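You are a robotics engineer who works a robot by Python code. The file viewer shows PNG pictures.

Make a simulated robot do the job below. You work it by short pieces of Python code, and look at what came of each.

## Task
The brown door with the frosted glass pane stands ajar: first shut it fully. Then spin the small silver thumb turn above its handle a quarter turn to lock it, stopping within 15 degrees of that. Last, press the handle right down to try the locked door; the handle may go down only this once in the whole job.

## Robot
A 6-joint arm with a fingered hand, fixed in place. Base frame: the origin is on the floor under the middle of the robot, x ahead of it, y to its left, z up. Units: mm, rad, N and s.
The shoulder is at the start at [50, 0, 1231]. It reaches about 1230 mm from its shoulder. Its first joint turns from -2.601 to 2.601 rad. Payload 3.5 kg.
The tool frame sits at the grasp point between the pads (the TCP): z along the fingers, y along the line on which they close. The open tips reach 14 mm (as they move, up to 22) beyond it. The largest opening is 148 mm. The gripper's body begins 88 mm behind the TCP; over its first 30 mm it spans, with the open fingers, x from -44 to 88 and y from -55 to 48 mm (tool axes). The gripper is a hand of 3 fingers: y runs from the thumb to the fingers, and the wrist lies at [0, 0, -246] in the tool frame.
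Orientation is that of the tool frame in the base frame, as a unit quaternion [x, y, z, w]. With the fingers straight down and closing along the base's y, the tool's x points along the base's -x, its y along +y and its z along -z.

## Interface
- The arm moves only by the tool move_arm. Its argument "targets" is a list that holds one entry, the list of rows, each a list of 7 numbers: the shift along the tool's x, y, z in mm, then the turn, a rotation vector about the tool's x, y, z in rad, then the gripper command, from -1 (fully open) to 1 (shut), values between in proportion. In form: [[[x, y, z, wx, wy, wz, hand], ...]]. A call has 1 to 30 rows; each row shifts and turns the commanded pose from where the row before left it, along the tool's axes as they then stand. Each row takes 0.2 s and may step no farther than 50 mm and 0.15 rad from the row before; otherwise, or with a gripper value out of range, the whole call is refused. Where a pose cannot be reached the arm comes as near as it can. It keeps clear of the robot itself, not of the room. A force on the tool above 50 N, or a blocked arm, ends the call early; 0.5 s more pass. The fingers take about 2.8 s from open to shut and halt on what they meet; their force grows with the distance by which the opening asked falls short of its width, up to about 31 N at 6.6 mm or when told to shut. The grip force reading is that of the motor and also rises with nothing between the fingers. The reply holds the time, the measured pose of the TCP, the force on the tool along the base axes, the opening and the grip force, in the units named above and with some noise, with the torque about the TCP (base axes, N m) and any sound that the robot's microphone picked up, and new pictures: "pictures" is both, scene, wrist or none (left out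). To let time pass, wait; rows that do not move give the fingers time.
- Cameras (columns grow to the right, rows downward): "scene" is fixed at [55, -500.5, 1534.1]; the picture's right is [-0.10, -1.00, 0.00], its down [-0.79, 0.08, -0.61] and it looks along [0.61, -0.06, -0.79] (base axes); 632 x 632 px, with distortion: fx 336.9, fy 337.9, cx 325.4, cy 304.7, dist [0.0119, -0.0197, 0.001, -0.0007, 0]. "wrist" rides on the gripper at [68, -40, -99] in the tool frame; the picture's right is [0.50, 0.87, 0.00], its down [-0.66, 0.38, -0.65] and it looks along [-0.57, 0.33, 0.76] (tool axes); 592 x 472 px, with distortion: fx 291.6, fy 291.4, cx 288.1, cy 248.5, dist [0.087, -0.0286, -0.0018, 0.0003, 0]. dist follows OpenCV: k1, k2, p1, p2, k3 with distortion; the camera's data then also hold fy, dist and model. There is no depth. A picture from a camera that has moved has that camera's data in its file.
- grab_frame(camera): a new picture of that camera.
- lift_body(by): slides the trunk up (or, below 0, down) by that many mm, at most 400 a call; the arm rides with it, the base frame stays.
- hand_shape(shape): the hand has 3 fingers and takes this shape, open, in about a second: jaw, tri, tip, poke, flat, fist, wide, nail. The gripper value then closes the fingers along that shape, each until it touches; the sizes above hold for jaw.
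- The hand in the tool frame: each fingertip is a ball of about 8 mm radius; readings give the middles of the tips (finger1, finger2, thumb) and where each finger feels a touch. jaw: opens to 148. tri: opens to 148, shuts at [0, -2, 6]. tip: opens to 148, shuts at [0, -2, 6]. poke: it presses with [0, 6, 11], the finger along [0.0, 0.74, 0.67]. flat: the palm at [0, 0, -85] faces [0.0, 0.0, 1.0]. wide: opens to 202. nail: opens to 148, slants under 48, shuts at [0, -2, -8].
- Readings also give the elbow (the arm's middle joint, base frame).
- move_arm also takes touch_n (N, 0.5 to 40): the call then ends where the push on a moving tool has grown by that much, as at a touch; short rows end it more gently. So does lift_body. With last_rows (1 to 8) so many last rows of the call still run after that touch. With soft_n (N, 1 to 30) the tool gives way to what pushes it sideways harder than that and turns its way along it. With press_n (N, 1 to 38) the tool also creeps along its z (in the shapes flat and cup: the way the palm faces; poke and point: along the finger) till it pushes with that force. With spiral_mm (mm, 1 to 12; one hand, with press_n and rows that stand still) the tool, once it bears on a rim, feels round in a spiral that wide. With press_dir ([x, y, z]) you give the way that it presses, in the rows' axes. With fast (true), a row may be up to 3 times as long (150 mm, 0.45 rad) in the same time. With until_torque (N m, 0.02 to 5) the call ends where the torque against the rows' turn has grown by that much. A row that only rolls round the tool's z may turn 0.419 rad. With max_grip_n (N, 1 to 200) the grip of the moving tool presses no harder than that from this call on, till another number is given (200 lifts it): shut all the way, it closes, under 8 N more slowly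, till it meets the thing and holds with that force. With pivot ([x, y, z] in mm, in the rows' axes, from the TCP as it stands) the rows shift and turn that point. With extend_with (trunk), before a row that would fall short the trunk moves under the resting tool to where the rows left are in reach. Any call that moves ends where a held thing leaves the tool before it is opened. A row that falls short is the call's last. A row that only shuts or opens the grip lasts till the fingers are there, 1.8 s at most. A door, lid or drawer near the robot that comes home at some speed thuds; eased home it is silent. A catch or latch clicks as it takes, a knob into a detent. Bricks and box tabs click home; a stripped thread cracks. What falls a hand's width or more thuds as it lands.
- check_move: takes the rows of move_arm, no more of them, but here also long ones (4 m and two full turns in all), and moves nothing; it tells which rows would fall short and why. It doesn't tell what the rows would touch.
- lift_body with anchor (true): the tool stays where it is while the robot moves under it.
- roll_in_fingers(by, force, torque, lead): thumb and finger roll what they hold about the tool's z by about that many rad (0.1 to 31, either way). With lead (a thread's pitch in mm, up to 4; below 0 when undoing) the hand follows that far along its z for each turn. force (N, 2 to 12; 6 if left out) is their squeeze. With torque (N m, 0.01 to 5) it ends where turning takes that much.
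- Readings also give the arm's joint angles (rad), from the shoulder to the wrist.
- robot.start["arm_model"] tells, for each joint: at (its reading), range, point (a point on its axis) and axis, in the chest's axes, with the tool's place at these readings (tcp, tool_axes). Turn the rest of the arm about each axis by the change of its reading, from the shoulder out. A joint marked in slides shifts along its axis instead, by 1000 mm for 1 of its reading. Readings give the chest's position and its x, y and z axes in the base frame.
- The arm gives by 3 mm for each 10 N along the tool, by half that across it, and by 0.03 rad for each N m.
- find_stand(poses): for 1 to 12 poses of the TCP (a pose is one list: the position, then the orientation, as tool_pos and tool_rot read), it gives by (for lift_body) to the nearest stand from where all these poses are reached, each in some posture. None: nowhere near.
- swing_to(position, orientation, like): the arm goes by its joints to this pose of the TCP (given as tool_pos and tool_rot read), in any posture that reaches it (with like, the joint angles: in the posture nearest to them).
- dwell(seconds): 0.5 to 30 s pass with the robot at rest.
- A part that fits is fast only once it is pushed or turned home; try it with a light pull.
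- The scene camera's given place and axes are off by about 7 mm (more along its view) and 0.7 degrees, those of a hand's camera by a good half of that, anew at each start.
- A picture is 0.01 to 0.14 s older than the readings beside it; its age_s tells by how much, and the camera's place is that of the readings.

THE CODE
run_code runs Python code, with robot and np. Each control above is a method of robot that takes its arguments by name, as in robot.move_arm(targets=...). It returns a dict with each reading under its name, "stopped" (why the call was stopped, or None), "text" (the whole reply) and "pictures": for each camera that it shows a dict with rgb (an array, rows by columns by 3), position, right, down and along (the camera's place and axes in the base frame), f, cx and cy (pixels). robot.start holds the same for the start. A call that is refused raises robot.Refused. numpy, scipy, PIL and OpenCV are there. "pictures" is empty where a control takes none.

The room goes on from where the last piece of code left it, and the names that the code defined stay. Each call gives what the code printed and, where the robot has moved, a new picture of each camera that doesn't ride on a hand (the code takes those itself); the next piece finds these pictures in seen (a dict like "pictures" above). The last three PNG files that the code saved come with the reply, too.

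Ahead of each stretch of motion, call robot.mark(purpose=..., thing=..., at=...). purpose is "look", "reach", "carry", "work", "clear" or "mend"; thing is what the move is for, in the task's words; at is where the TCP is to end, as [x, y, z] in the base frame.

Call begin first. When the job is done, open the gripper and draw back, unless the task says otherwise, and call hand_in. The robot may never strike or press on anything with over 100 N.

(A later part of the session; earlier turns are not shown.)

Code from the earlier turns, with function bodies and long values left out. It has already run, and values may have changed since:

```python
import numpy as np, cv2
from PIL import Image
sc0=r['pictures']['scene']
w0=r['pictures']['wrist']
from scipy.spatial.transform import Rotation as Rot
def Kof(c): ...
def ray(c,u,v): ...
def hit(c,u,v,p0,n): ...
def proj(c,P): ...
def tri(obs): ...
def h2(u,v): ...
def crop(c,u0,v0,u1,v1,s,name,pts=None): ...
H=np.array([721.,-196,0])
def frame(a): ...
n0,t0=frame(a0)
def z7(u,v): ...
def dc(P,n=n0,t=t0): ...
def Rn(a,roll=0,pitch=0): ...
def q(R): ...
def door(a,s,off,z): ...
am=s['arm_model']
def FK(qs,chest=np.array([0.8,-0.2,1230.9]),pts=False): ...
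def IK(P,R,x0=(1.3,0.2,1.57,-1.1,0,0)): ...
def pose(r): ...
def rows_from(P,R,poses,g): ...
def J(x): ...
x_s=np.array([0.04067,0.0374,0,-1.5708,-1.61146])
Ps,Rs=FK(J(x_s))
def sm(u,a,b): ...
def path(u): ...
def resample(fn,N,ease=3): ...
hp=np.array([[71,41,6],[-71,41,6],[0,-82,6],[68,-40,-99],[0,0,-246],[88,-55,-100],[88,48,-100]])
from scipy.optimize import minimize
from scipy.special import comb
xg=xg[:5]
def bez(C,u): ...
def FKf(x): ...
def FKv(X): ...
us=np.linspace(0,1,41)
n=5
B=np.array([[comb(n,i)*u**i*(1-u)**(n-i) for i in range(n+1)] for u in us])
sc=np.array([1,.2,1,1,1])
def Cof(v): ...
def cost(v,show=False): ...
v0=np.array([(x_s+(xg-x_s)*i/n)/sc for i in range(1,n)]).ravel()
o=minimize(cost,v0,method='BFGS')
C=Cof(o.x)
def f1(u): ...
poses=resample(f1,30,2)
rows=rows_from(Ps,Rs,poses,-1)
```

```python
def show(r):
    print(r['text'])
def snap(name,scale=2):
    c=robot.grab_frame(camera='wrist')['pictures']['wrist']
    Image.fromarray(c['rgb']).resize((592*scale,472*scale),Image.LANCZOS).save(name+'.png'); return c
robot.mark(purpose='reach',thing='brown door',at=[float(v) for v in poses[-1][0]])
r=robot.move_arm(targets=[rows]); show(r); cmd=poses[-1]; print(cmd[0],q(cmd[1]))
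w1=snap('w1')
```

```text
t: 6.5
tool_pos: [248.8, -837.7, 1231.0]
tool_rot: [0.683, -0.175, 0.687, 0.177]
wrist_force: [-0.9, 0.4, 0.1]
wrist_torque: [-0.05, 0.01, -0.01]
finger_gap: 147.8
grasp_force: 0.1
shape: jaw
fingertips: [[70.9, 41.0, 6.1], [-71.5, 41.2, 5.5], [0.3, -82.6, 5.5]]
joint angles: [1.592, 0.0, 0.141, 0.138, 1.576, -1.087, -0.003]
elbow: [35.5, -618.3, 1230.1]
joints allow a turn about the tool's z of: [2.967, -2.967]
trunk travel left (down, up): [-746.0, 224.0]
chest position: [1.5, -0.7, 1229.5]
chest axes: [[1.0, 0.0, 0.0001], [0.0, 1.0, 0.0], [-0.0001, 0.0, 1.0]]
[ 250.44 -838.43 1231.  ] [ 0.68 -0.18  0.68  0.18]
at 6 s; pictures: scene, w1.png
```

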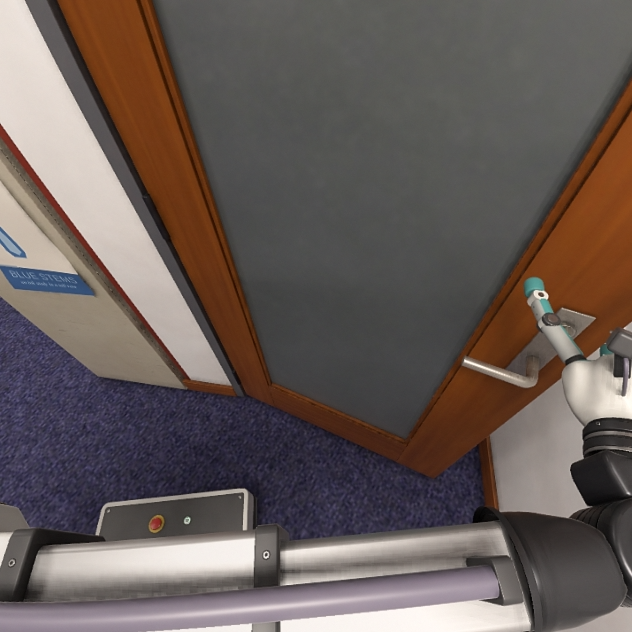

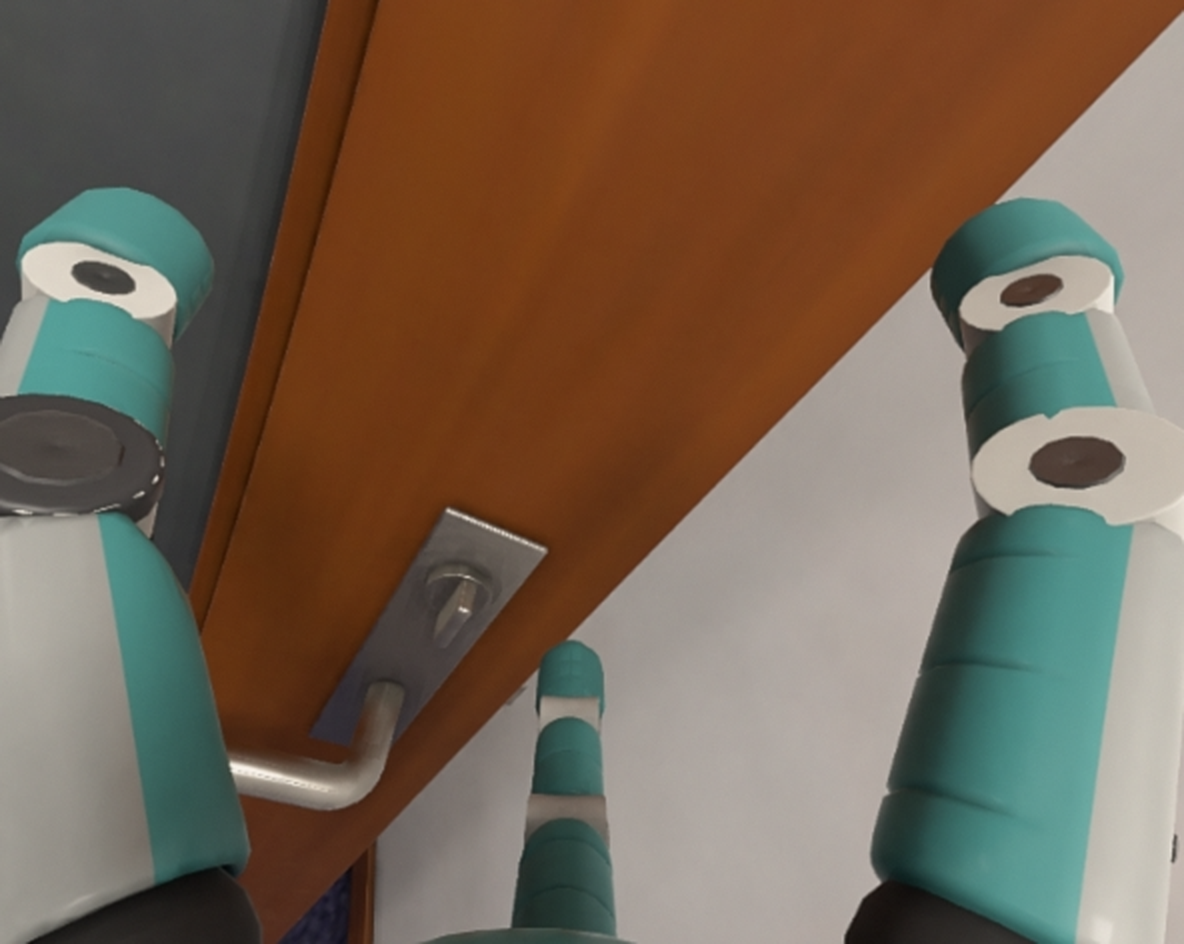

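```python
def avg(cam,n=6):
    cs=[robot.grab_frame(camera=cam)['pictures'][cam] for _ in range(n)]
    c=dict(cs[-1]); c['rgb']=np.mean([x['rgb'].astype(float) for x in cs],0).round().astype(np.uint8)
    for k in('position','right','down','along'): c[k]=np.mean([x[k] for x in cs],0)
    return c
w1=avg('wrist'); print(w1['position'])
crop(w1,140,240,290,420,7,'a.png')
for nm,a,b in [('plTL',z7(782,196),h2(447,510)),('plTR',z7(1021,267),h2(547,550)),('tt',z7(828,388),h2(461,611)),('latch',z7(905,595),h2(516,695))]:
    P,e=tri([(sc0,*a),(w1,*b)]); print(nm,P,dc(P),e)
```

```text
[ 181.9 -755.2 1297.8]
plTL [ 307.04 -860.01 1152.93] [ 781.37   41.62 1152.93] [array([-0.72,  1.24]), array([ 1.33, -2.32])]
plTR [ 276.37 -882.2  1167.86] [ 815.62   57.75 1167.86] [array([-1.14,  1.45]), array([ 1.86, -2.72])]
tt [ 268.72 -854.61 1144.24] [ 795.16   77.78 1144.24] [array([0.03, 0.37]), array([ 0.01, -0.73])]
latch [ 269.88 -931.94 1045.42] [ 862.3    39.41 1045.42] [array([-0.85, -0.78]), array([1.04, 1.24])]
at 6 s; pictures: a.png
```

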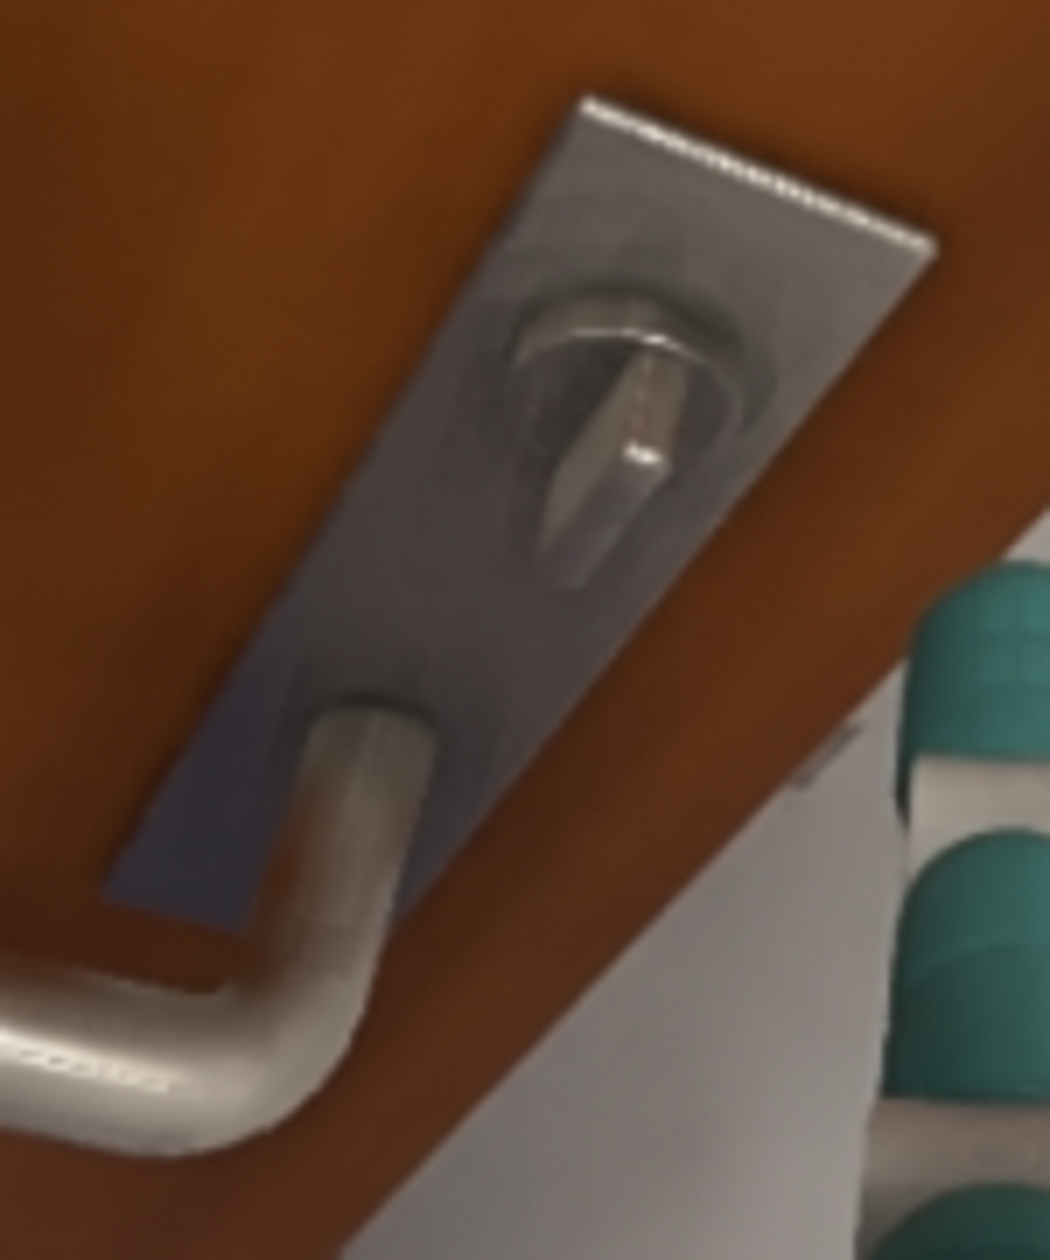

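```python
def cz(u0,v0,s): return lambda u,v:(u0+(u+.5)/s-.5,v0+(v+.5)/s-.5)
c1=cz(140,240,7)
for d in (0,10,20,40):
    print('plane closer by',d)
    for nm,a,b,off in [('plTL',z7(782,196),c1(583,102),3),('plTR',z7(1021,267),c1(936,246),3),('tt',z7(828,388),c1(643,455),28),('latch',z7(905,595),c1(826,757),-20),('neck',z7(583,560),c1(370,735),3)]:
        print(' ',nm,dc(hit(sc0,*a,H-n0*(off+d),n0)),dc(hit(w1,*b,H-n0*(off+d),n0)))
for nm,p,off in [('plBL',c1(100,897),3),('edge',h2(1184,10),0),('edge',h2(600,604),0),('edge',h2(280,940),0),('mould',h2(380,0),0),('mould',h2(204,625),0)]:
    print(nm,dc(hit(w1,*p,H-n0*off,n0)))
```

```text
plane closer by 0
  plTL [ 799.8     3.   1118.52] [ 788.41    3.   1115.29]
  plTR [ 848.06    3.   1118.39] [ 840.79    3.   1114.35]
  tt [ 823.44   28.   1090.81] [ 814.27   28.   1083.05]
  latch [905.55 -20.   970.78] [901.04 -20.   954.05]
  neck [825.71   3.   970.98] [812.59   3.   958.17]
plane closer by 10
  plTL [ 794.92   13.   1128.11] [ 786.48   13.   1124.46]
  plTR [ 842.06   13.   1127.99] [ 836.23   13.   1123.58]
  tt [ 817.68   38.   1101.67] [ 810.58   38.   1095.41]
  latch [898.6  -10.   983.13] [894.24 -10.   969.55]
  neck [820.23  13.   983.99] [809.45  13.   975.26]
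plane closer by 20
  plTL [ 790.04   23.   1137.71] [ 784.55   23.   1133.64]
  plTR [ 836.07   23.   1137.59] [ 831.67   23.   1132.81]
  tt [ 811.91   48.   1112.54] [ 806.89   48.   1107.76]
  latch [891.64   0.   995.49] [887.43  -0.   985.04]
  neck [814.75  23.   996.99] [806.3   23.   992.34]
plane closer by 40
  plTL [ 780.27   43.   1156.91] [ 780.7   43.  1152. ]
  plTR [ 824.07   43.   1156.79] [ 822.54   43.   1151.26]
  tt [ 800.39   68.   1134.27] [ 799.5    68.   1132.47]
  latch [ 877.73   20.   1020.2 ] [ 873.82   20.   1016.04]
  neck [ 803.79   43.   1023.  ] [ 800.01   43.   1026.5 ]
plBL [786.51   3.   881.34]
edge [ 890.55    0.   1368.04]
edge [ 886.63   -0.   1089.04]
edge [878.16  -0.   398.69]
mould [ 710.37   -0.   1268.2 ]
mould [709.07  -0.   970.  ]
at 6 s; pictures: none, as the robot has not moved
```

```python
ZW=1231.0
poses=[(door(29,790,o,ZW),Rn(29)) for o in np.linspace(100,39,8)[1:]]
poses+=[(door(a,790,39,ZW),Rn(a)) for a in np.linspace(29,11.5,24)[1:]]
rows=rows_from(*cmd,poses,0.97); print(robot.check_move(targets=[rows])['text'])
robot.mark(purpose='work',thing='brown door',at=[float(v) for v in door(14.5,790,39,ZW)])
r=robot.move_arm(targets=[rows],touch_n=15); show(r)
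P,R=pose(r); print('angle',np.degrees(np.arctan2(-R[1,2],R[0,2])))
w2=snap('w2')
```

```text
every row is in reach
fingertips at the last pose, as now bent (base frame): [[522.0, -1003.0, 1302.0], [522.0, -1003.0, 1160.0], [547.0, -882.0, 1231.0]]
t: 18.9
tool_pos: [501.0, -956.9, 1230.3]
tool_rot: [0.704, -0.078, 0.701, 0.078]
wrist_force: [-4.7, 2.1, -0.5]
wrist_torque: [0.0, 0.02, -0.03]
finger_gap: 0.0
grasp_force: 30.7
shape: jaw
fingertips: [[3.4, 3.7, 6.0], [-6.6, 3.0, 6.2], [0.8, -5.0, 6.2]]
joint angles: [1.339, 0.0, 0.244, 0.243, 1.567, -1.117, 0.002]
elbow: [239.6, -806.5, 1229.6]
joints allow a turn about the tool's z of: [2.967, -2.967]
trunk travel left (down, up): [-746.0, 224.0]
chest position: [-1.4, 0.2, 1231.5]
chest axes: [[1.0, 0.0001, 0.0004], [-0.0001, 1.0, 0.0], [-0.0004, 0.0, 1.0]]
heard: click
stopped in row 30: the force on the tool changed by as much as was asked; the commanded pose now lies on the row's line, as far along as the tool got
angle 12.67148833003102
at 19 s; pictures: scene, w2.png
```

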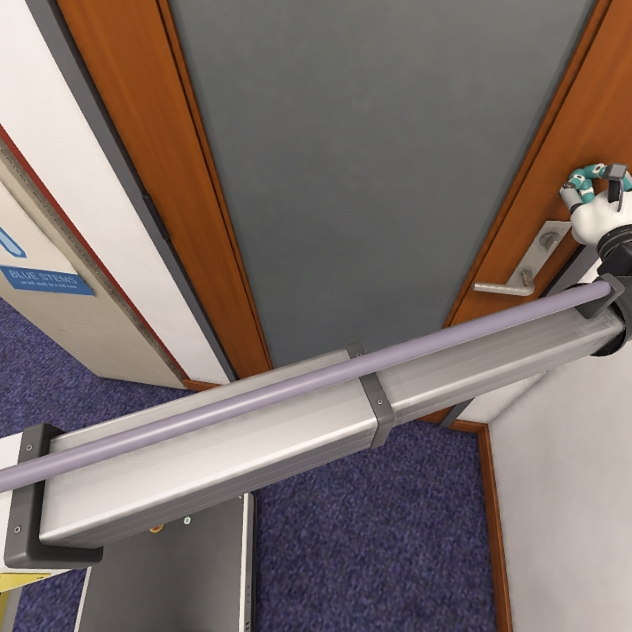

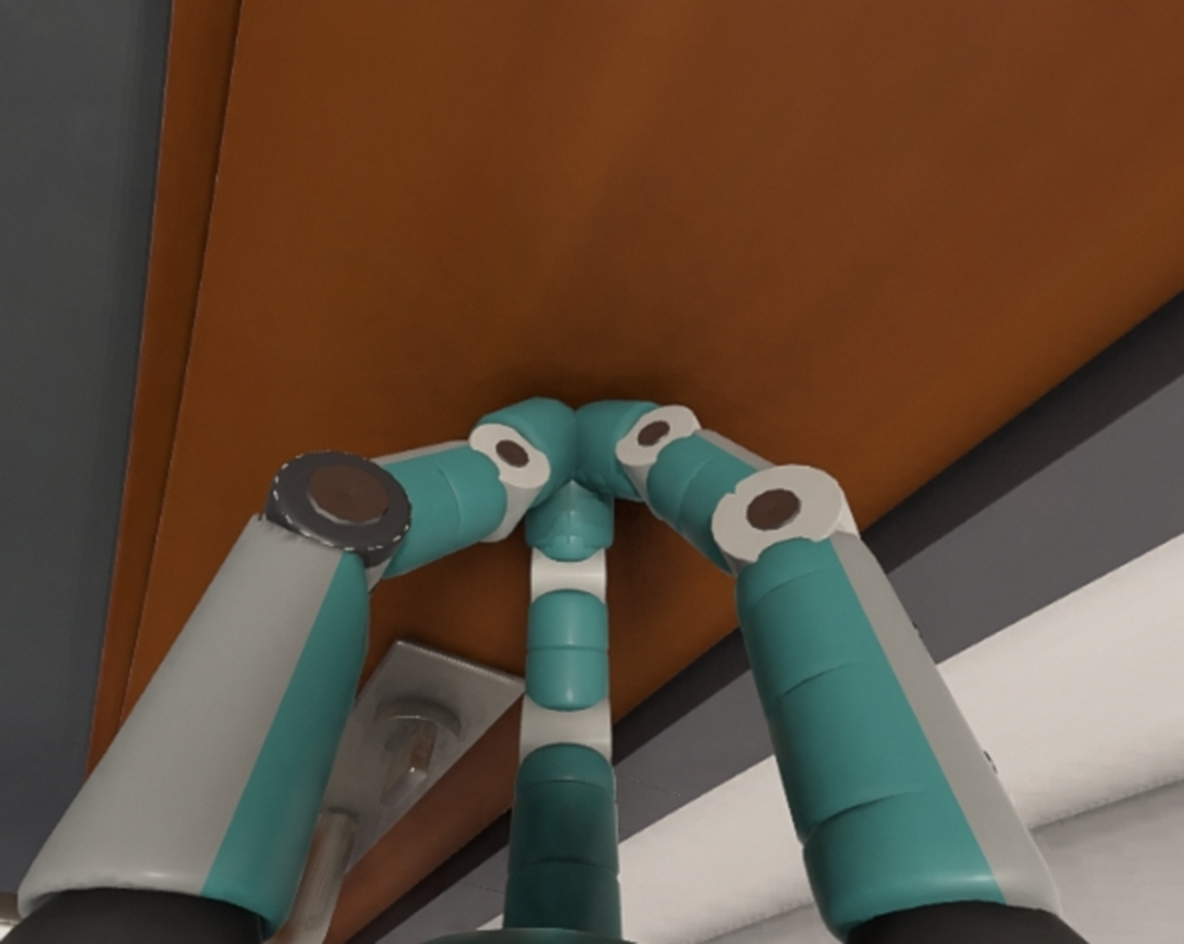

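```python
Pc,Rc=P.copy(),R.copy()
w2=avg('wrist'); sc2=avg('scene')
crop(w2,130,300,280,472,6,'a.png'); crop(sc2,460,200,600,320,8,'b.png'); crop(sc2,400,370,520,470,8,'c.png')
print(w2['position'],w2['along'])
```

```text
[ 414.8 -895.2 1299.1] [ 0.66 -0.48 -0.57]
at 19 s; pictures: a.png, b.png, c.png
```

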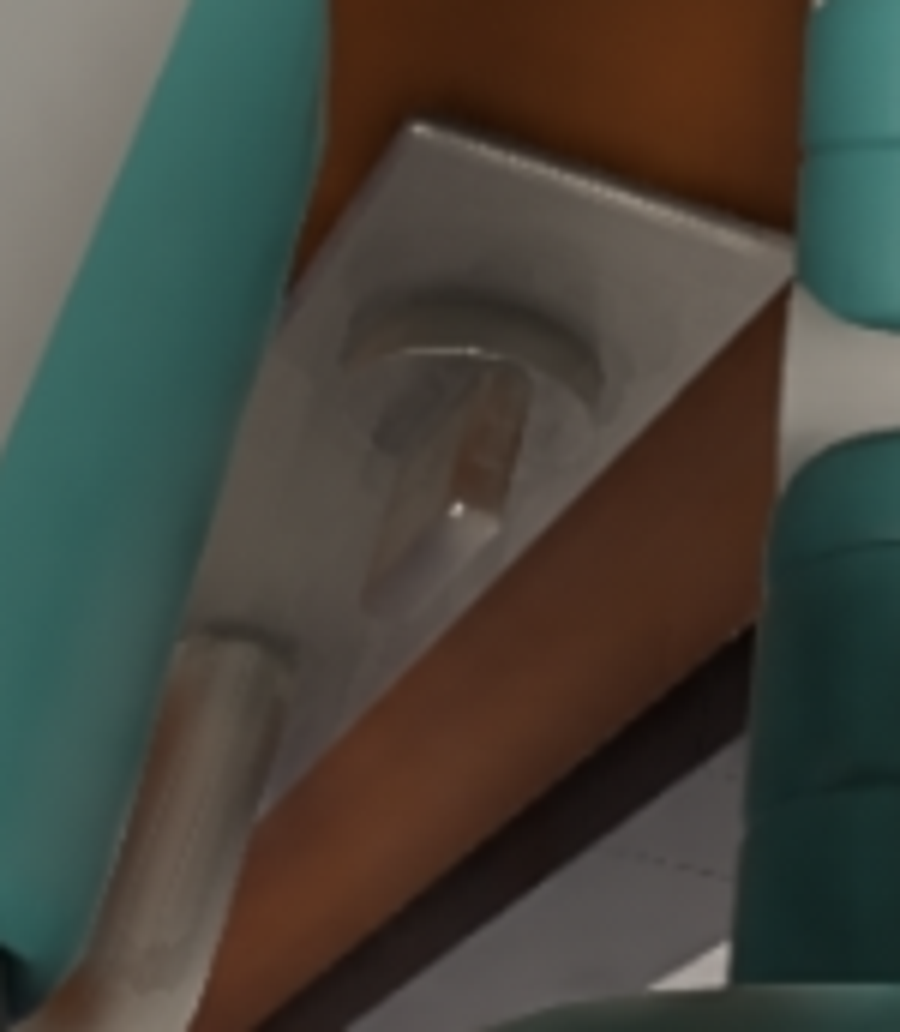

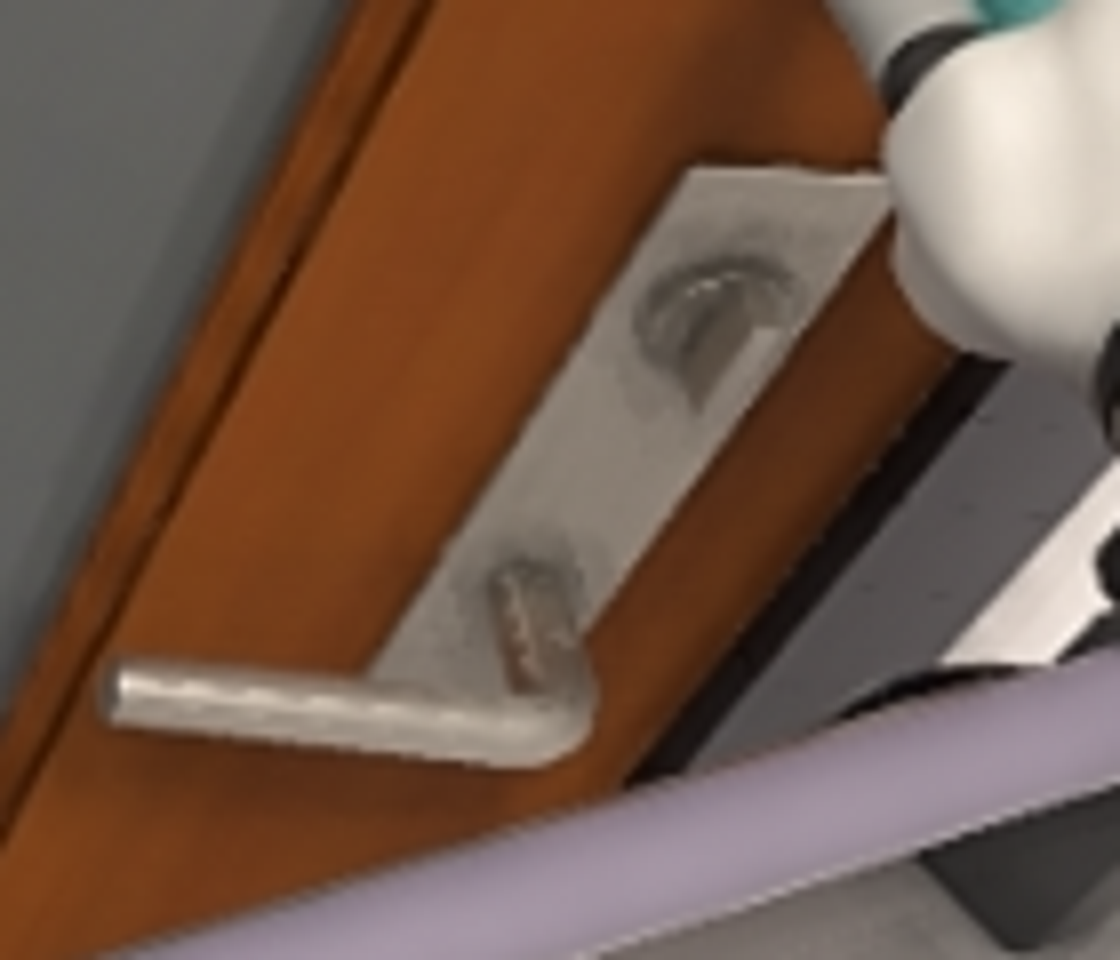

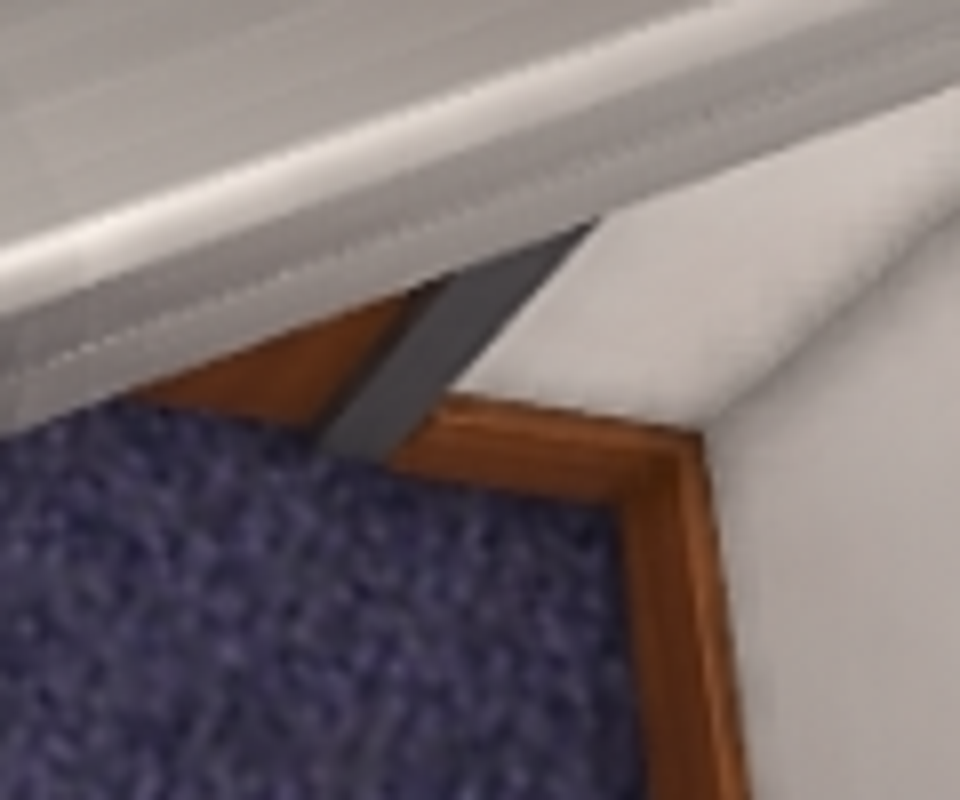

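```python
cc=cz(400,370,8); ca=cz(160,340,8)
pts={'Lframe_out':(sc0,ca(615,450)),'Lframe_in':(sc0,ca(682,456)),'Rframe_in':(sc2,cc(316,452)),'Rframe_out':(sc2,cc(385,464)),'corner':(sc2,cc(617,508)),'skL':(sc0,ca(225,396)),'doorR':(sc2,cc(322,430)),'doorbot':(sc2,cc(140,400))}
F={k:hit(c,*p,[0,0,0],[0,0,1]) for k,(c,p) in pts.items()}
for k,v in F.items(): print(k,v)
ang=lambda a,b:np.degrees(np.arctan2(a[0]-b[0],a[1]-b[1]))
print(ang(F['Lframe_out'],F['Rframe_out']),ang(F['skL'],F['corner']))
AD=14.7
n1,t1=frame(AD); O=Pc+Rc[:,2]*14; O[2]=0
def d1(P): return np.array([(P-O)@t1,-(P-O)@n1,P[2]])
def D(s_,off,z): return O+t1*s_-n1*off+np.array([0,0,z])
c2=cz(130,300,6); c3=cz(460,200,8)
for nm,p,off in [('plTL',c2(412,126),3),('plTR',c2(803,258),3),('ttTL',c2(453,510),28),('ttTR',c2(500,526),28),('ttBL',c2(360,605),28),('ttbaseTL',c2(485,365),10),('ttbaseTR',c2(530,378),10),('necktop',c2(238,637),3)]:
    print(nm,d1(hit(w2,*p,O-n1*off,n1)))
for nm,p,off in [('plTL',c3(690,169),3),('ttTL',c3(755,327),28),('ttBL',c3(697,412),28),('neck',c3(530,590),3),('tip',c3(110,692),55),('bend',c3(560,728),55)]:
    print('s',nm,d1(hit(sc2,*p,O-n1*off,n1)))
```

```text
Lframe_out [ 730.   -142.92    0.  ]
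Lframe_in [ 722.26 -182.63    0.  ]
Rframe_in [  496.76 -1057.98     0.  ]
Rframe_out [  486.52 -1094.48     0.  ]
corner [  450.47 -1215.12     0.  ]
skL [787.74  92.14   0.  ]
doorR [  508.35 -1065.07     0.  ]
doorbot [ 534.93 -967.22    0.  ]
14.352737704315127 14.46691288544535
plTL [ -12.54    3.   1136.79]
plTR [  33.08    3.   1136.75]
ttTL [   7.33   28.   1113.39]
ttTR [  12.73   28.   1112.68]
ttBL [   6.28   28.   1086.88]
ttbaseTL [   7.83   10.   1108.79]
ttbaseTR [  13.2    10.   1108.85]
necktop [   7.22    3.   1004.73]
s plTL [  -5.37    3.   1136.89]
s ttTL [  14.56   28.   1113.96]
s ttBL [  14.85   28.   1087.37]
s neck [ 20.8   3.  999.8]
s tip [-93.48  55.   996.5 ]
s bend [  16.84   55.   1002.68]
at 19 s; pictures: none, as the robot has not moved
```

```python
AD=14.4; n1,t1=frame(AD)
def lerp(P0,R0,P1,R1,N,ease=1):
    w=np.array([min(1,(i+1)/(ease+1),(N-i)/(ease+1)) for i in range(N)]); c=np.cumsum(w)/w.sum()
    rv=Rot.from_matrix(R0.T@R1).as_rotvec()
    return [(P0+(P1-P0)*u,R0@Rot.from_rotvec(rv*u).as_matrix()) for u in c]
P0=Pc.copy(); P0[2]=ZW; R0=Rn(12.67)
poses=lerp(P0,R0,D(10,72,ZW),Rn(AD),6)
rows=rows_from(P0,R0,poses,[0.97,0.7,0.3,0.3,0.3,0.3]); print(robot.check_move(targets=[rows])['text'])
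robot.mark(purpose='reach',thing='thumb turn',at=[float(v) for v in D(10,72,1097)])
r=robot.move_arm(targets=[rows]); show(r)
w3=avg('wrist',4); r3=r
r=robot.lift_body(by=-134); show(r); r4=r
w4=avg('wrist')
Image.fromarray(w3['rgb']).resize((1184,944),Image.LANCZOS).save('w3.png');Image.fromarray(w4['rgb']).resize((1184,944),Image.LANCZOS).save('w4.png')
```

```text
every row is in reach
fingertips at the last pose, as now bent (base frame): [[450.0, -957.0, 1235.0], [451.0, -956.0, 1225.0], [453.0, -948.0, 1231.0]]
t: 20.6
tool_pos: [446.5, -952.5, 1231.6]
tool_rot: [0.702, -0.085, 0.702, 0.085]
wrist_force: [-0.6, -0.7, 0.9]
wrist_torque: [0.04, 0.03, 0.02]
finger_gap: 52.6
grasp_force: 0.0
shape: jaw
fingertips: [[28.8, 17.2, 6.4], [-29.3, 18.0, 5.9], [0.4, -34.5, 6.0]]
joint angles: [1.396, 0.0, 0.234, 0.232, 1.569, -1.154, 0.0]
elbow: [191.1, -792.3, 1233.2]
joints allow a turn about the tool's z of: [2.967, -2.967]
trunk travel left (down, up): [-746.0, 224.0]
chest position: [-1.0, 0.1, 1231.5]
chest axes: [[1.0, -0.0001, 0.0], [0.0001, 1.0, 0.0001], [0.0, -0.0001, 1.0]]
t: 22.6
tool_pos: [446.2, -951.7, 1097.0]
tool_rot: [0.703, -0.086, 0.701, 0.085]
wrist_force: [-0.6, -0.2, 0.8]
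wrist_torque: [-0.03, -0.01, -0.04]
finger_gap: 52.8
grasp_force: 0.1
shape: jaw
fingertips: [[28.8, 17.2, 6.4], [-29.3, 18.0, 5.9], [0.4, -34.5, 6.0]]
joint angles: [1.396, 0.0, 0.234, 0.232, 1.567, -1.154, 0.002]
elbow: [191.1, -791.4, 1096.8]
trunk travel left (down, up): [-612.0, 358.0]
chest position: [-1.2, 0.7, 1097.9]
chest axes: [[1.0, 0.0, 0.0], [0.0, 1.0, 0.0001], [0.0, -0.0001, 1.0]]
at 23 s; pictures: scene, w3.png, w4.png
```

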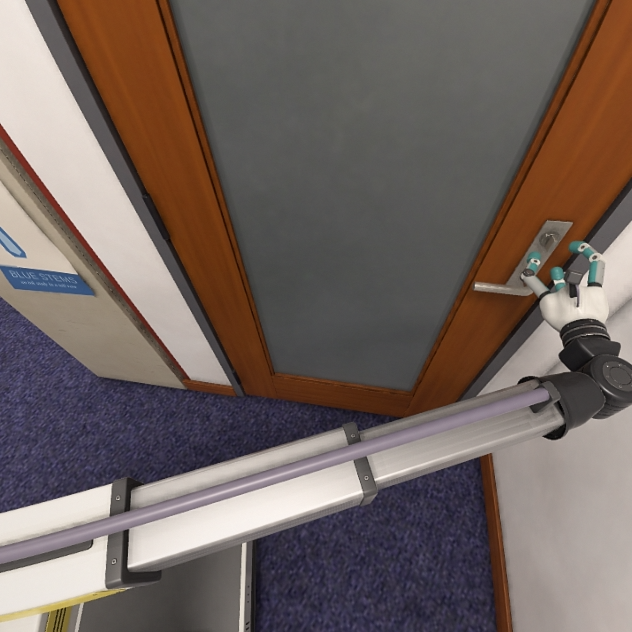

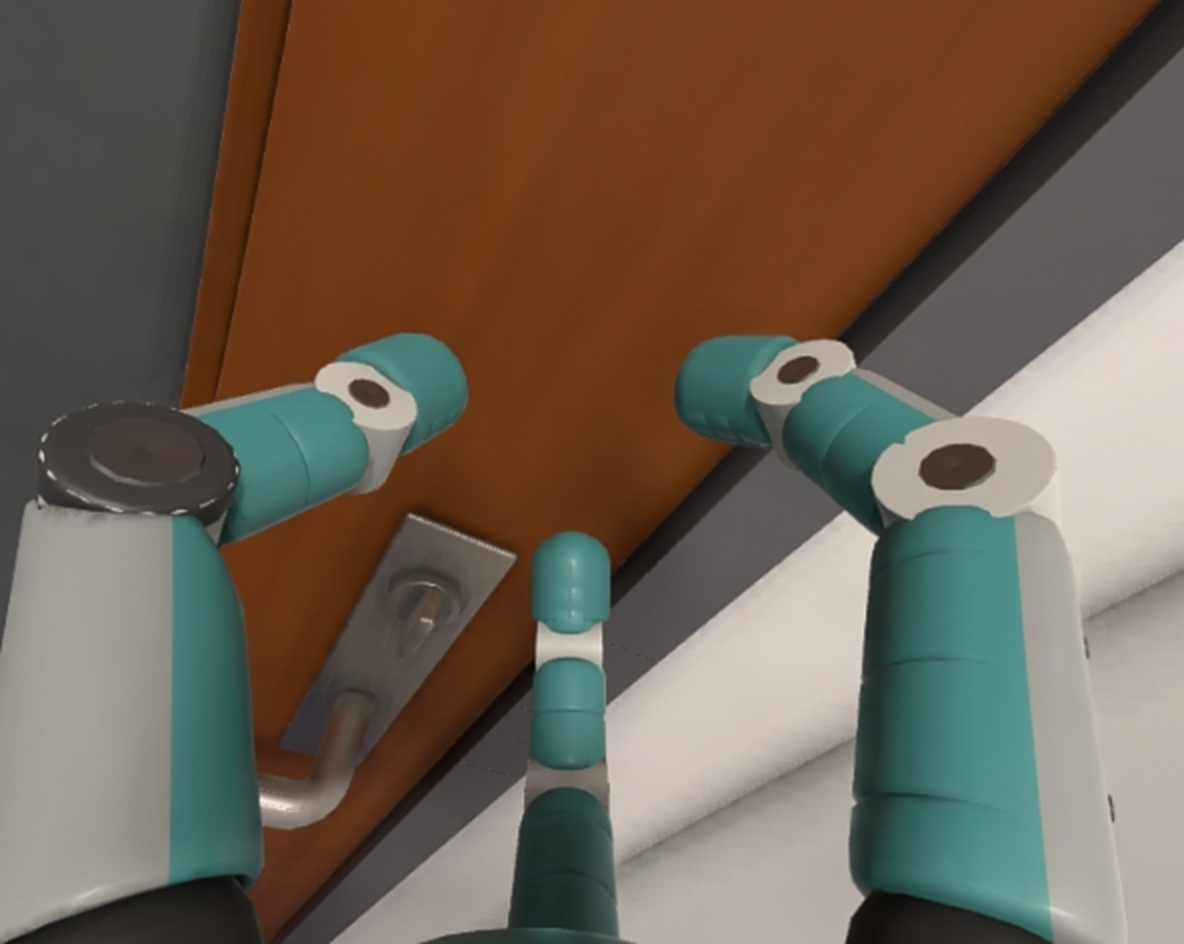

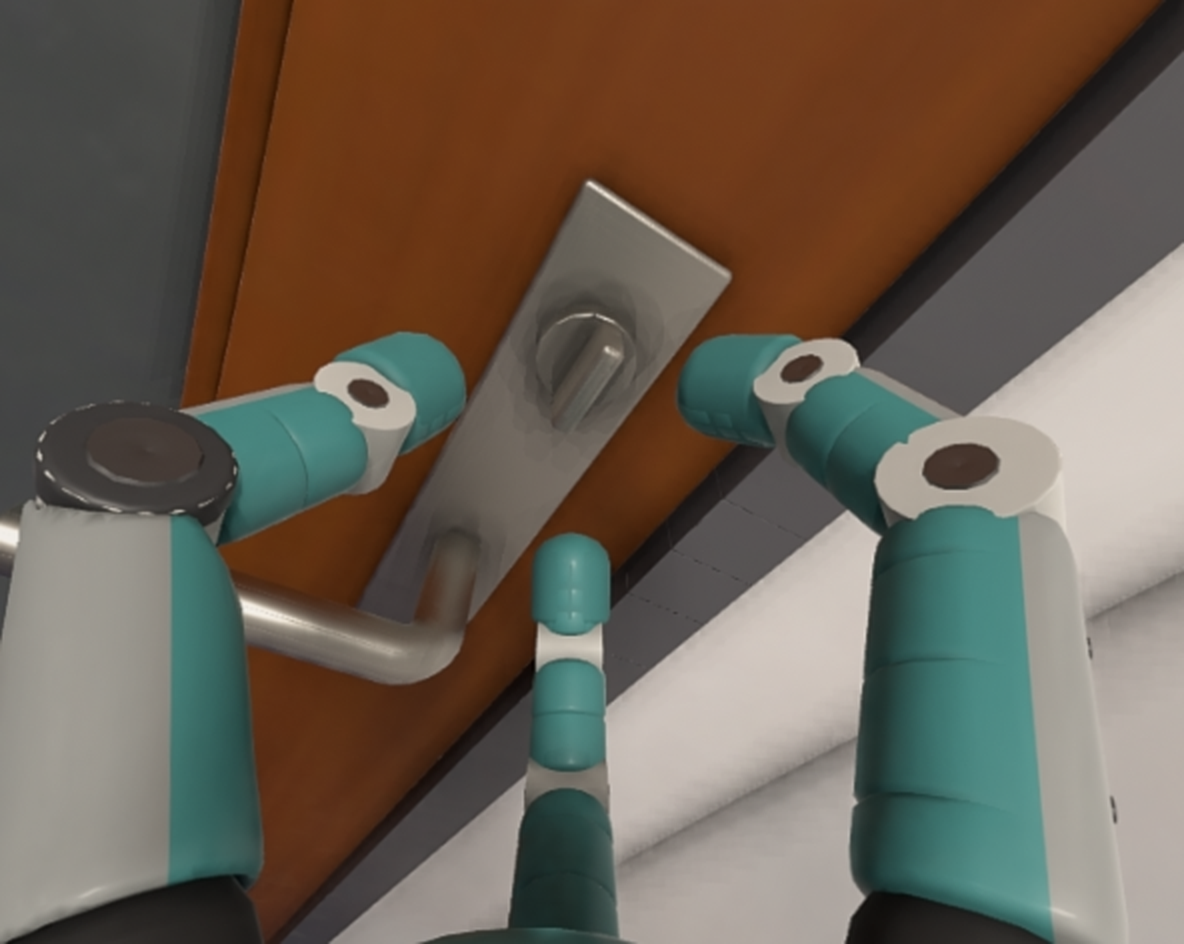

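```python
def enh(c,u0,v0,u1,v1,s,name,pts=None):
    im=c['rgb'][v0:v1,u0:u1].astype(float); lo,hi=np.percentile(im,[0.5,99.7]); im=np.clip((im-lo)/(hi-lo),0,1)*255
    im=np.array(Image.fromarray(im.astype(np.uint8)).resize(((u1-u0)*s,(v1-v0)*s),Image.BICUBIC))
    if pts is not None:
        for u,v in pts: cv2.circle(im,(int((u-u0+.5)*s),int((v-v0+.5)*s)),3,(0,255,0),-1)
    Image.fromarray(im).save(name)
enh(w4,250,80,380,230,8,'a.png'); enh(w3,160,245,270,375,8,'b.png')
P4,R4=pose(r4)
tips=P4+np.array(r4['fingertips'])@R4.T
im=np.array(Image.fromarray(w4['rgb'][140:340,140:440]).resize((1200,800),Image.BICUBIC))
for T in tips:
    d=T-w4['position']; dn=d/np.linalg.norm(d); e1=np.cross(dn,[0,0,1]); e1/=np.linalg.norm(e1); e2=np.cross(dn,e1)
    for u,v in proj(w4,np.array([T+8*(np.cos(a)*e1+np.sin(a)*e2) for a in np.linspace(0,6.28,40)]+[T])):
        cv2.circle(im,(int((u-140+.5)*4),int((v-140+.5)*4)),2,(255,0,0),-1)
Image.fromarray(im).save('c.png'); print(proj(w4,tips), d1(P4), R4.T@(w4['position']-P4))
```

```text
[[362.02 199.01]
 [291.58 283.69]
 [217.16 196.71]] [   9.01   68.37 1097.  ] [ 68.47 -40.51 -97.87]
at 23 s; pictures: a.png, b.png, c.png
```

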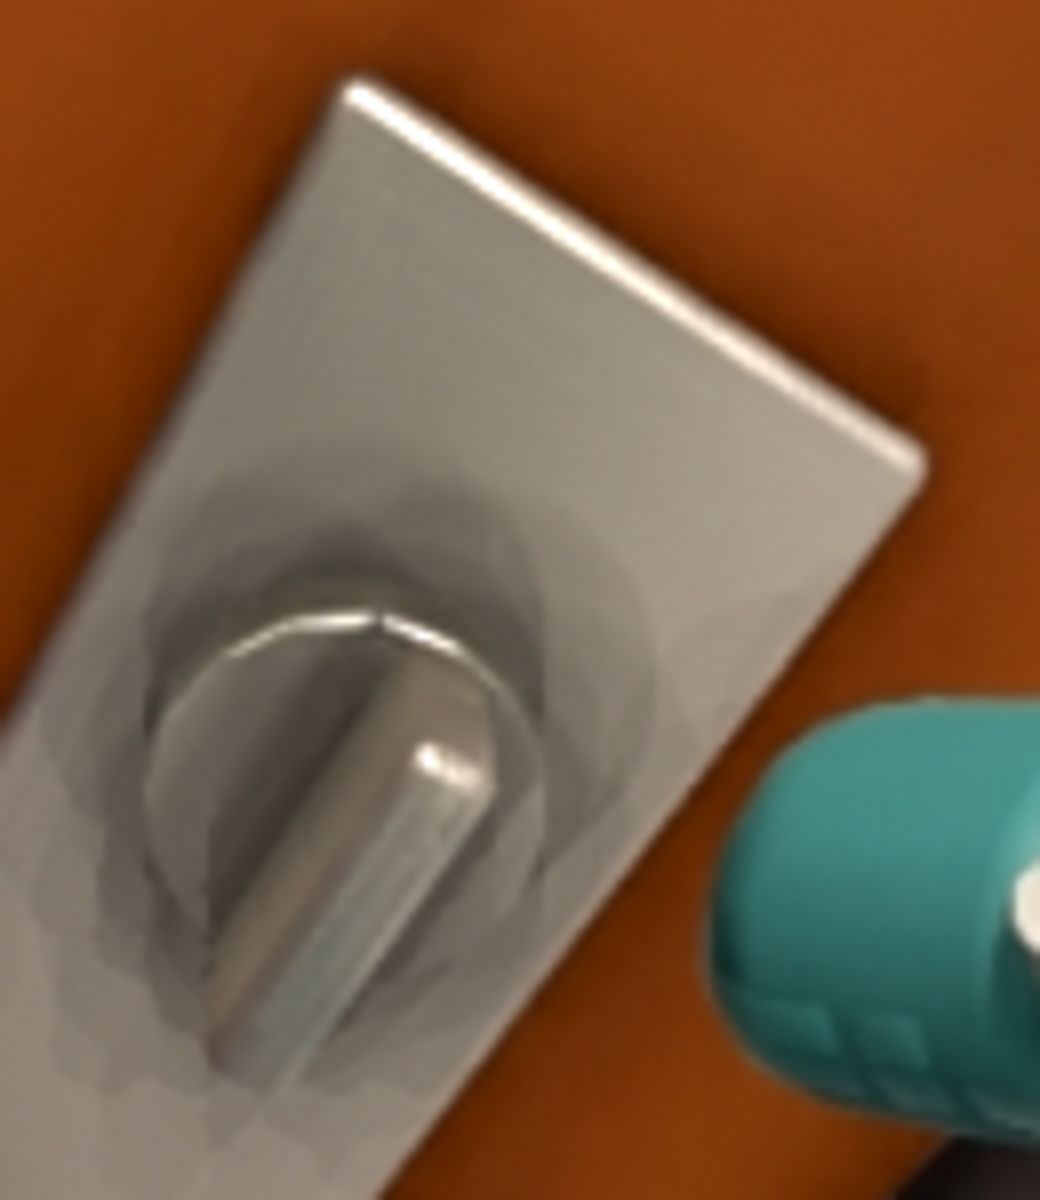

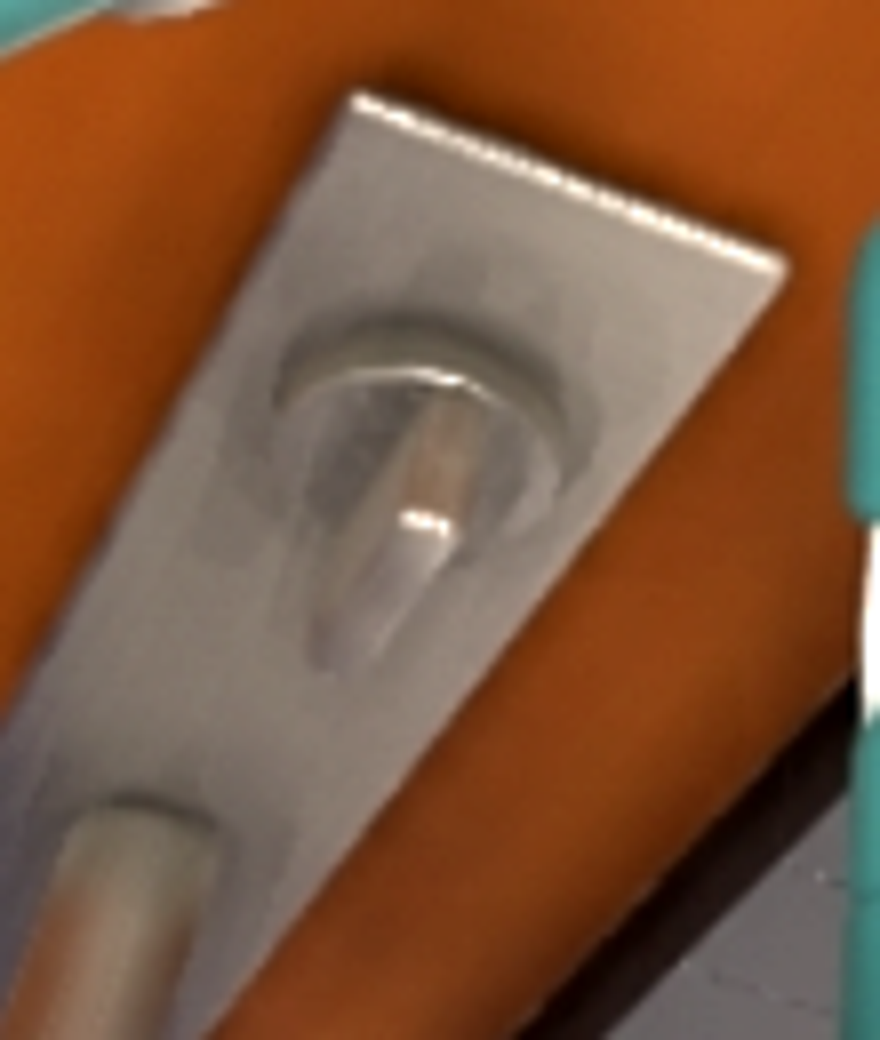

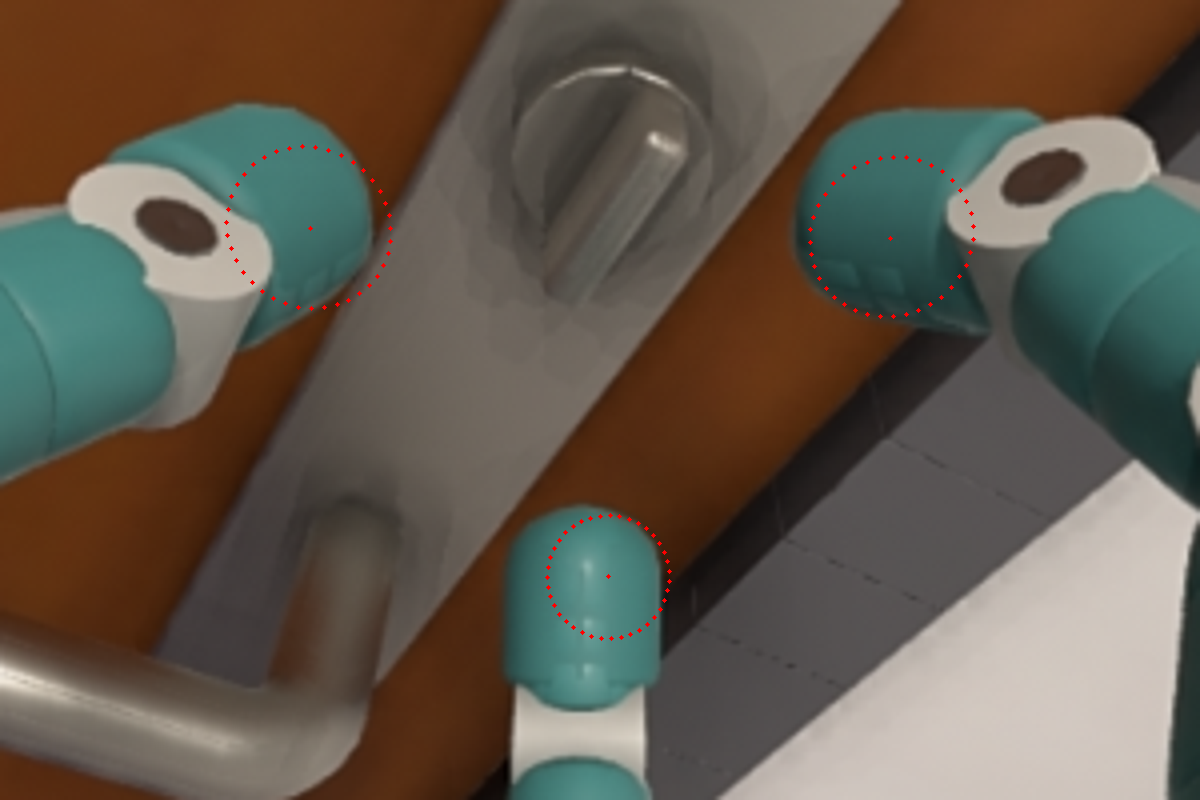

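```python
c4=cz(250,80,8); c5=cz(160,245,8); c6=cz(140,140,4)
feat={'plTL':[(w2,*c2(417,127)),(w3,*c5(358,101)),(w4,*c4(355,92))],
'plTR':[(w3,*c5(783,268)),(w4,*c4(918,464))],
'ttT':[(w2,*c2(474,517)),(w3,*c5(428,522)),(w4,*c4(450,768))],
'ttB':[(w2,*c2(380,612)),(w3,*c5(338,668)),(w4,*c4(250,1075))],
'ttbaseT':[(w2,*c2(507,368)),(w3,*c5(458,397)),(w4,*c4(445,665))],
'necktop':[(w2,*c2(238,637)),(w3,*c5(145,803)),(w4,*c6(360,500))]}
for k,o_ in feat.items():
    P,e=tri(o_); print(k,d1(P),np.array(e).ravel())
# door's long edges (vertical lines) and fingers' symmetry plane
def edge_pts(c,p0,p1,N=12,hw=5):
    g=c['rgb'].astype(float); p0=np.array(p0,float);p1=np.array(p1,float); d=(p1-p0)/np.linalg.norm(p1-p0); nn=np.array([-d[1],d[0]]); out=[]
    from scipy.ndimage import map_coordinates
    ts=np.arange(-hw,hw+.01,.25)
    for u in np.linspace(0,1,N):
        b=p0+(p1-p0)*u; prof=0
        for k in(-2,-1,0,1,2):
            xy=b+d*k+ts[:,None]*nn; prof=prof+np.stack([map_coordinates(g[...,i],[xy[:,1],xy[:,0]],order=3,mode='nearest') for i in range(3)],1)
        gr=np.linalg.norm(np.gradient(prof,axis=0),axis=1); i=gr.argmax(); sl=slice(max(0,i-4),i+5)
        out.append(b+nn*(ts[sl]*gr[sl]).sum()/gr[sl].sum())
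    return np.array(out)
for nm,c in (('w0',w0),('w1',w1),('w3',w3),('w4',w4)):
    pass
L=edge_pts(w4,h2(533,570),h2(533,610),3,3); Rr=edge_pts(w4,h2(609,570),h2(609,610),3,3); print('f2 tip mid',(L+Rr)/2)
L=edge_pts(w4,h2(517,850),h2(511,910),3,3); Rr=edge_pts(w4,h2(613,850),h2(617,910),3,3); print('f2 base mid',(L+Rr)/2)
for pt in ([-29.3,17.2,6],[-45,26,-15],[-45,26,-45],[-30,17.3,-65],[0,0,0],[0,0,40]):
    print(pt,proj(w4,P4+R4@np.array(pt)))
```

```text
plTL [ -11.27   -0.13 1133.68] [ 0.75 -0.98  0.24  1.47 -1.11 -1.43]
plTR [  35.     -1.59 1133.05] [ 0.84  0.61 -1.22 -0.93]
ttT [  10.85   25.13 1108.57] [ 0.49 -1.29  0.3   1.82 -0.95 -1.45]
ttB [  10.85   25.19 1081.12] [ 1.84 -0.78 -0.53  1.47 -1.37 -1.44]
ttbaseT [  10.87    8.73 1108.17] [ 0.72 -0.63  0.57  1.42 -1.61 -1.54]
necktop [   6.84    2.88 1006.61] [ 0.22 -1.04  0.02  1.49 -0.28 -0.86]
f2 tip mid [[285.18 284.75]
 [285.06 294.75]
 [284.98 304.75]]
f2 base mid [[282.01 424.75]
 [281.52 439.74]
 [281.17 454.73]]
[-29.3, 17.2, 6] [[290.26 283.02]]
[-45, 26, -15] [[289.82 338.11]]
[-45, 26, -45] [[290.09 401.73]]
[-30, 17.3, -65] [[290.52 444.22]]
[0, 0, 0] [[290.19 239.93]]
[0, 0, 40] [[289.88 192.66]]
at 23 s; pictures: none, as the robot has not moved
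```

```python
P4,R4=pose(r4)
tgt=D(12.5,28,1097.3)
poses=lerp(P4,R4,tgt,Rn(AD),6)
rows=rows_from(P4,R4,poses,[0.3,0.35,0.4,0.45,0.5,0.5]); print(robot.check_move(targets=[rows])['text'])
robot.mark(purpose='reach',thing='thumb turn',at=[float(v) for v in tgt])
r=robot.move_arm(targets=[rows],touch_n=4); show(r); r5=r
P5,R5=pose(r); print(d1(P5))
w5=avg('wrist'); sc5=avg('scene',4)
enh(w5,200,150,380,320,6,'a.png'); crop(sc5,490,190,620,320,8,'b.png')
```

```text
every row is in reach
fingertips at the last pose, as now bent (base frame): [[486.0, -983.0, 1127.0], [486.0, -983.0, 1069.0], [499.0, -933.0, 1098.0]]
t: 24.7
tool_pos: [484.4, -964.0, 1097.4]
tool_rot: [0.703, -0.088, 0.7, 0.087]
wrist_force: [-0.1, -0.2, -0.4]
wrist_torque: [0.02, 0.0, -0.01]
finger_gap: 37.3
grasp_force: 0.1
shape: jaw
fingertips: [[23.1, 15.0, 6.2], [-22.9, 12.7, 5.7], [0.0, -26.5, 5.6]]
joint angles: [1.356, 0.0, 0.243, 0.241, 1.567, -1.107, 0.002]
elbow: [222.1, -807.5, 1097.4]
joints allow a turn about the tool's z of: [2.967, -2.967]
trunk travel left (down, up): [-612.0, 358.0]
chest position: [-1.1, 0.6, 1097.9]
chest axes: [[1.0, 0.0, -0.0001], [0.0, 1.0, 0.0002], [0.0001, -0.0002, 1.0]]
[  11.43   28.31 1097.4 ]
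at 25 s; pictures: scene, a.png, b.png
```

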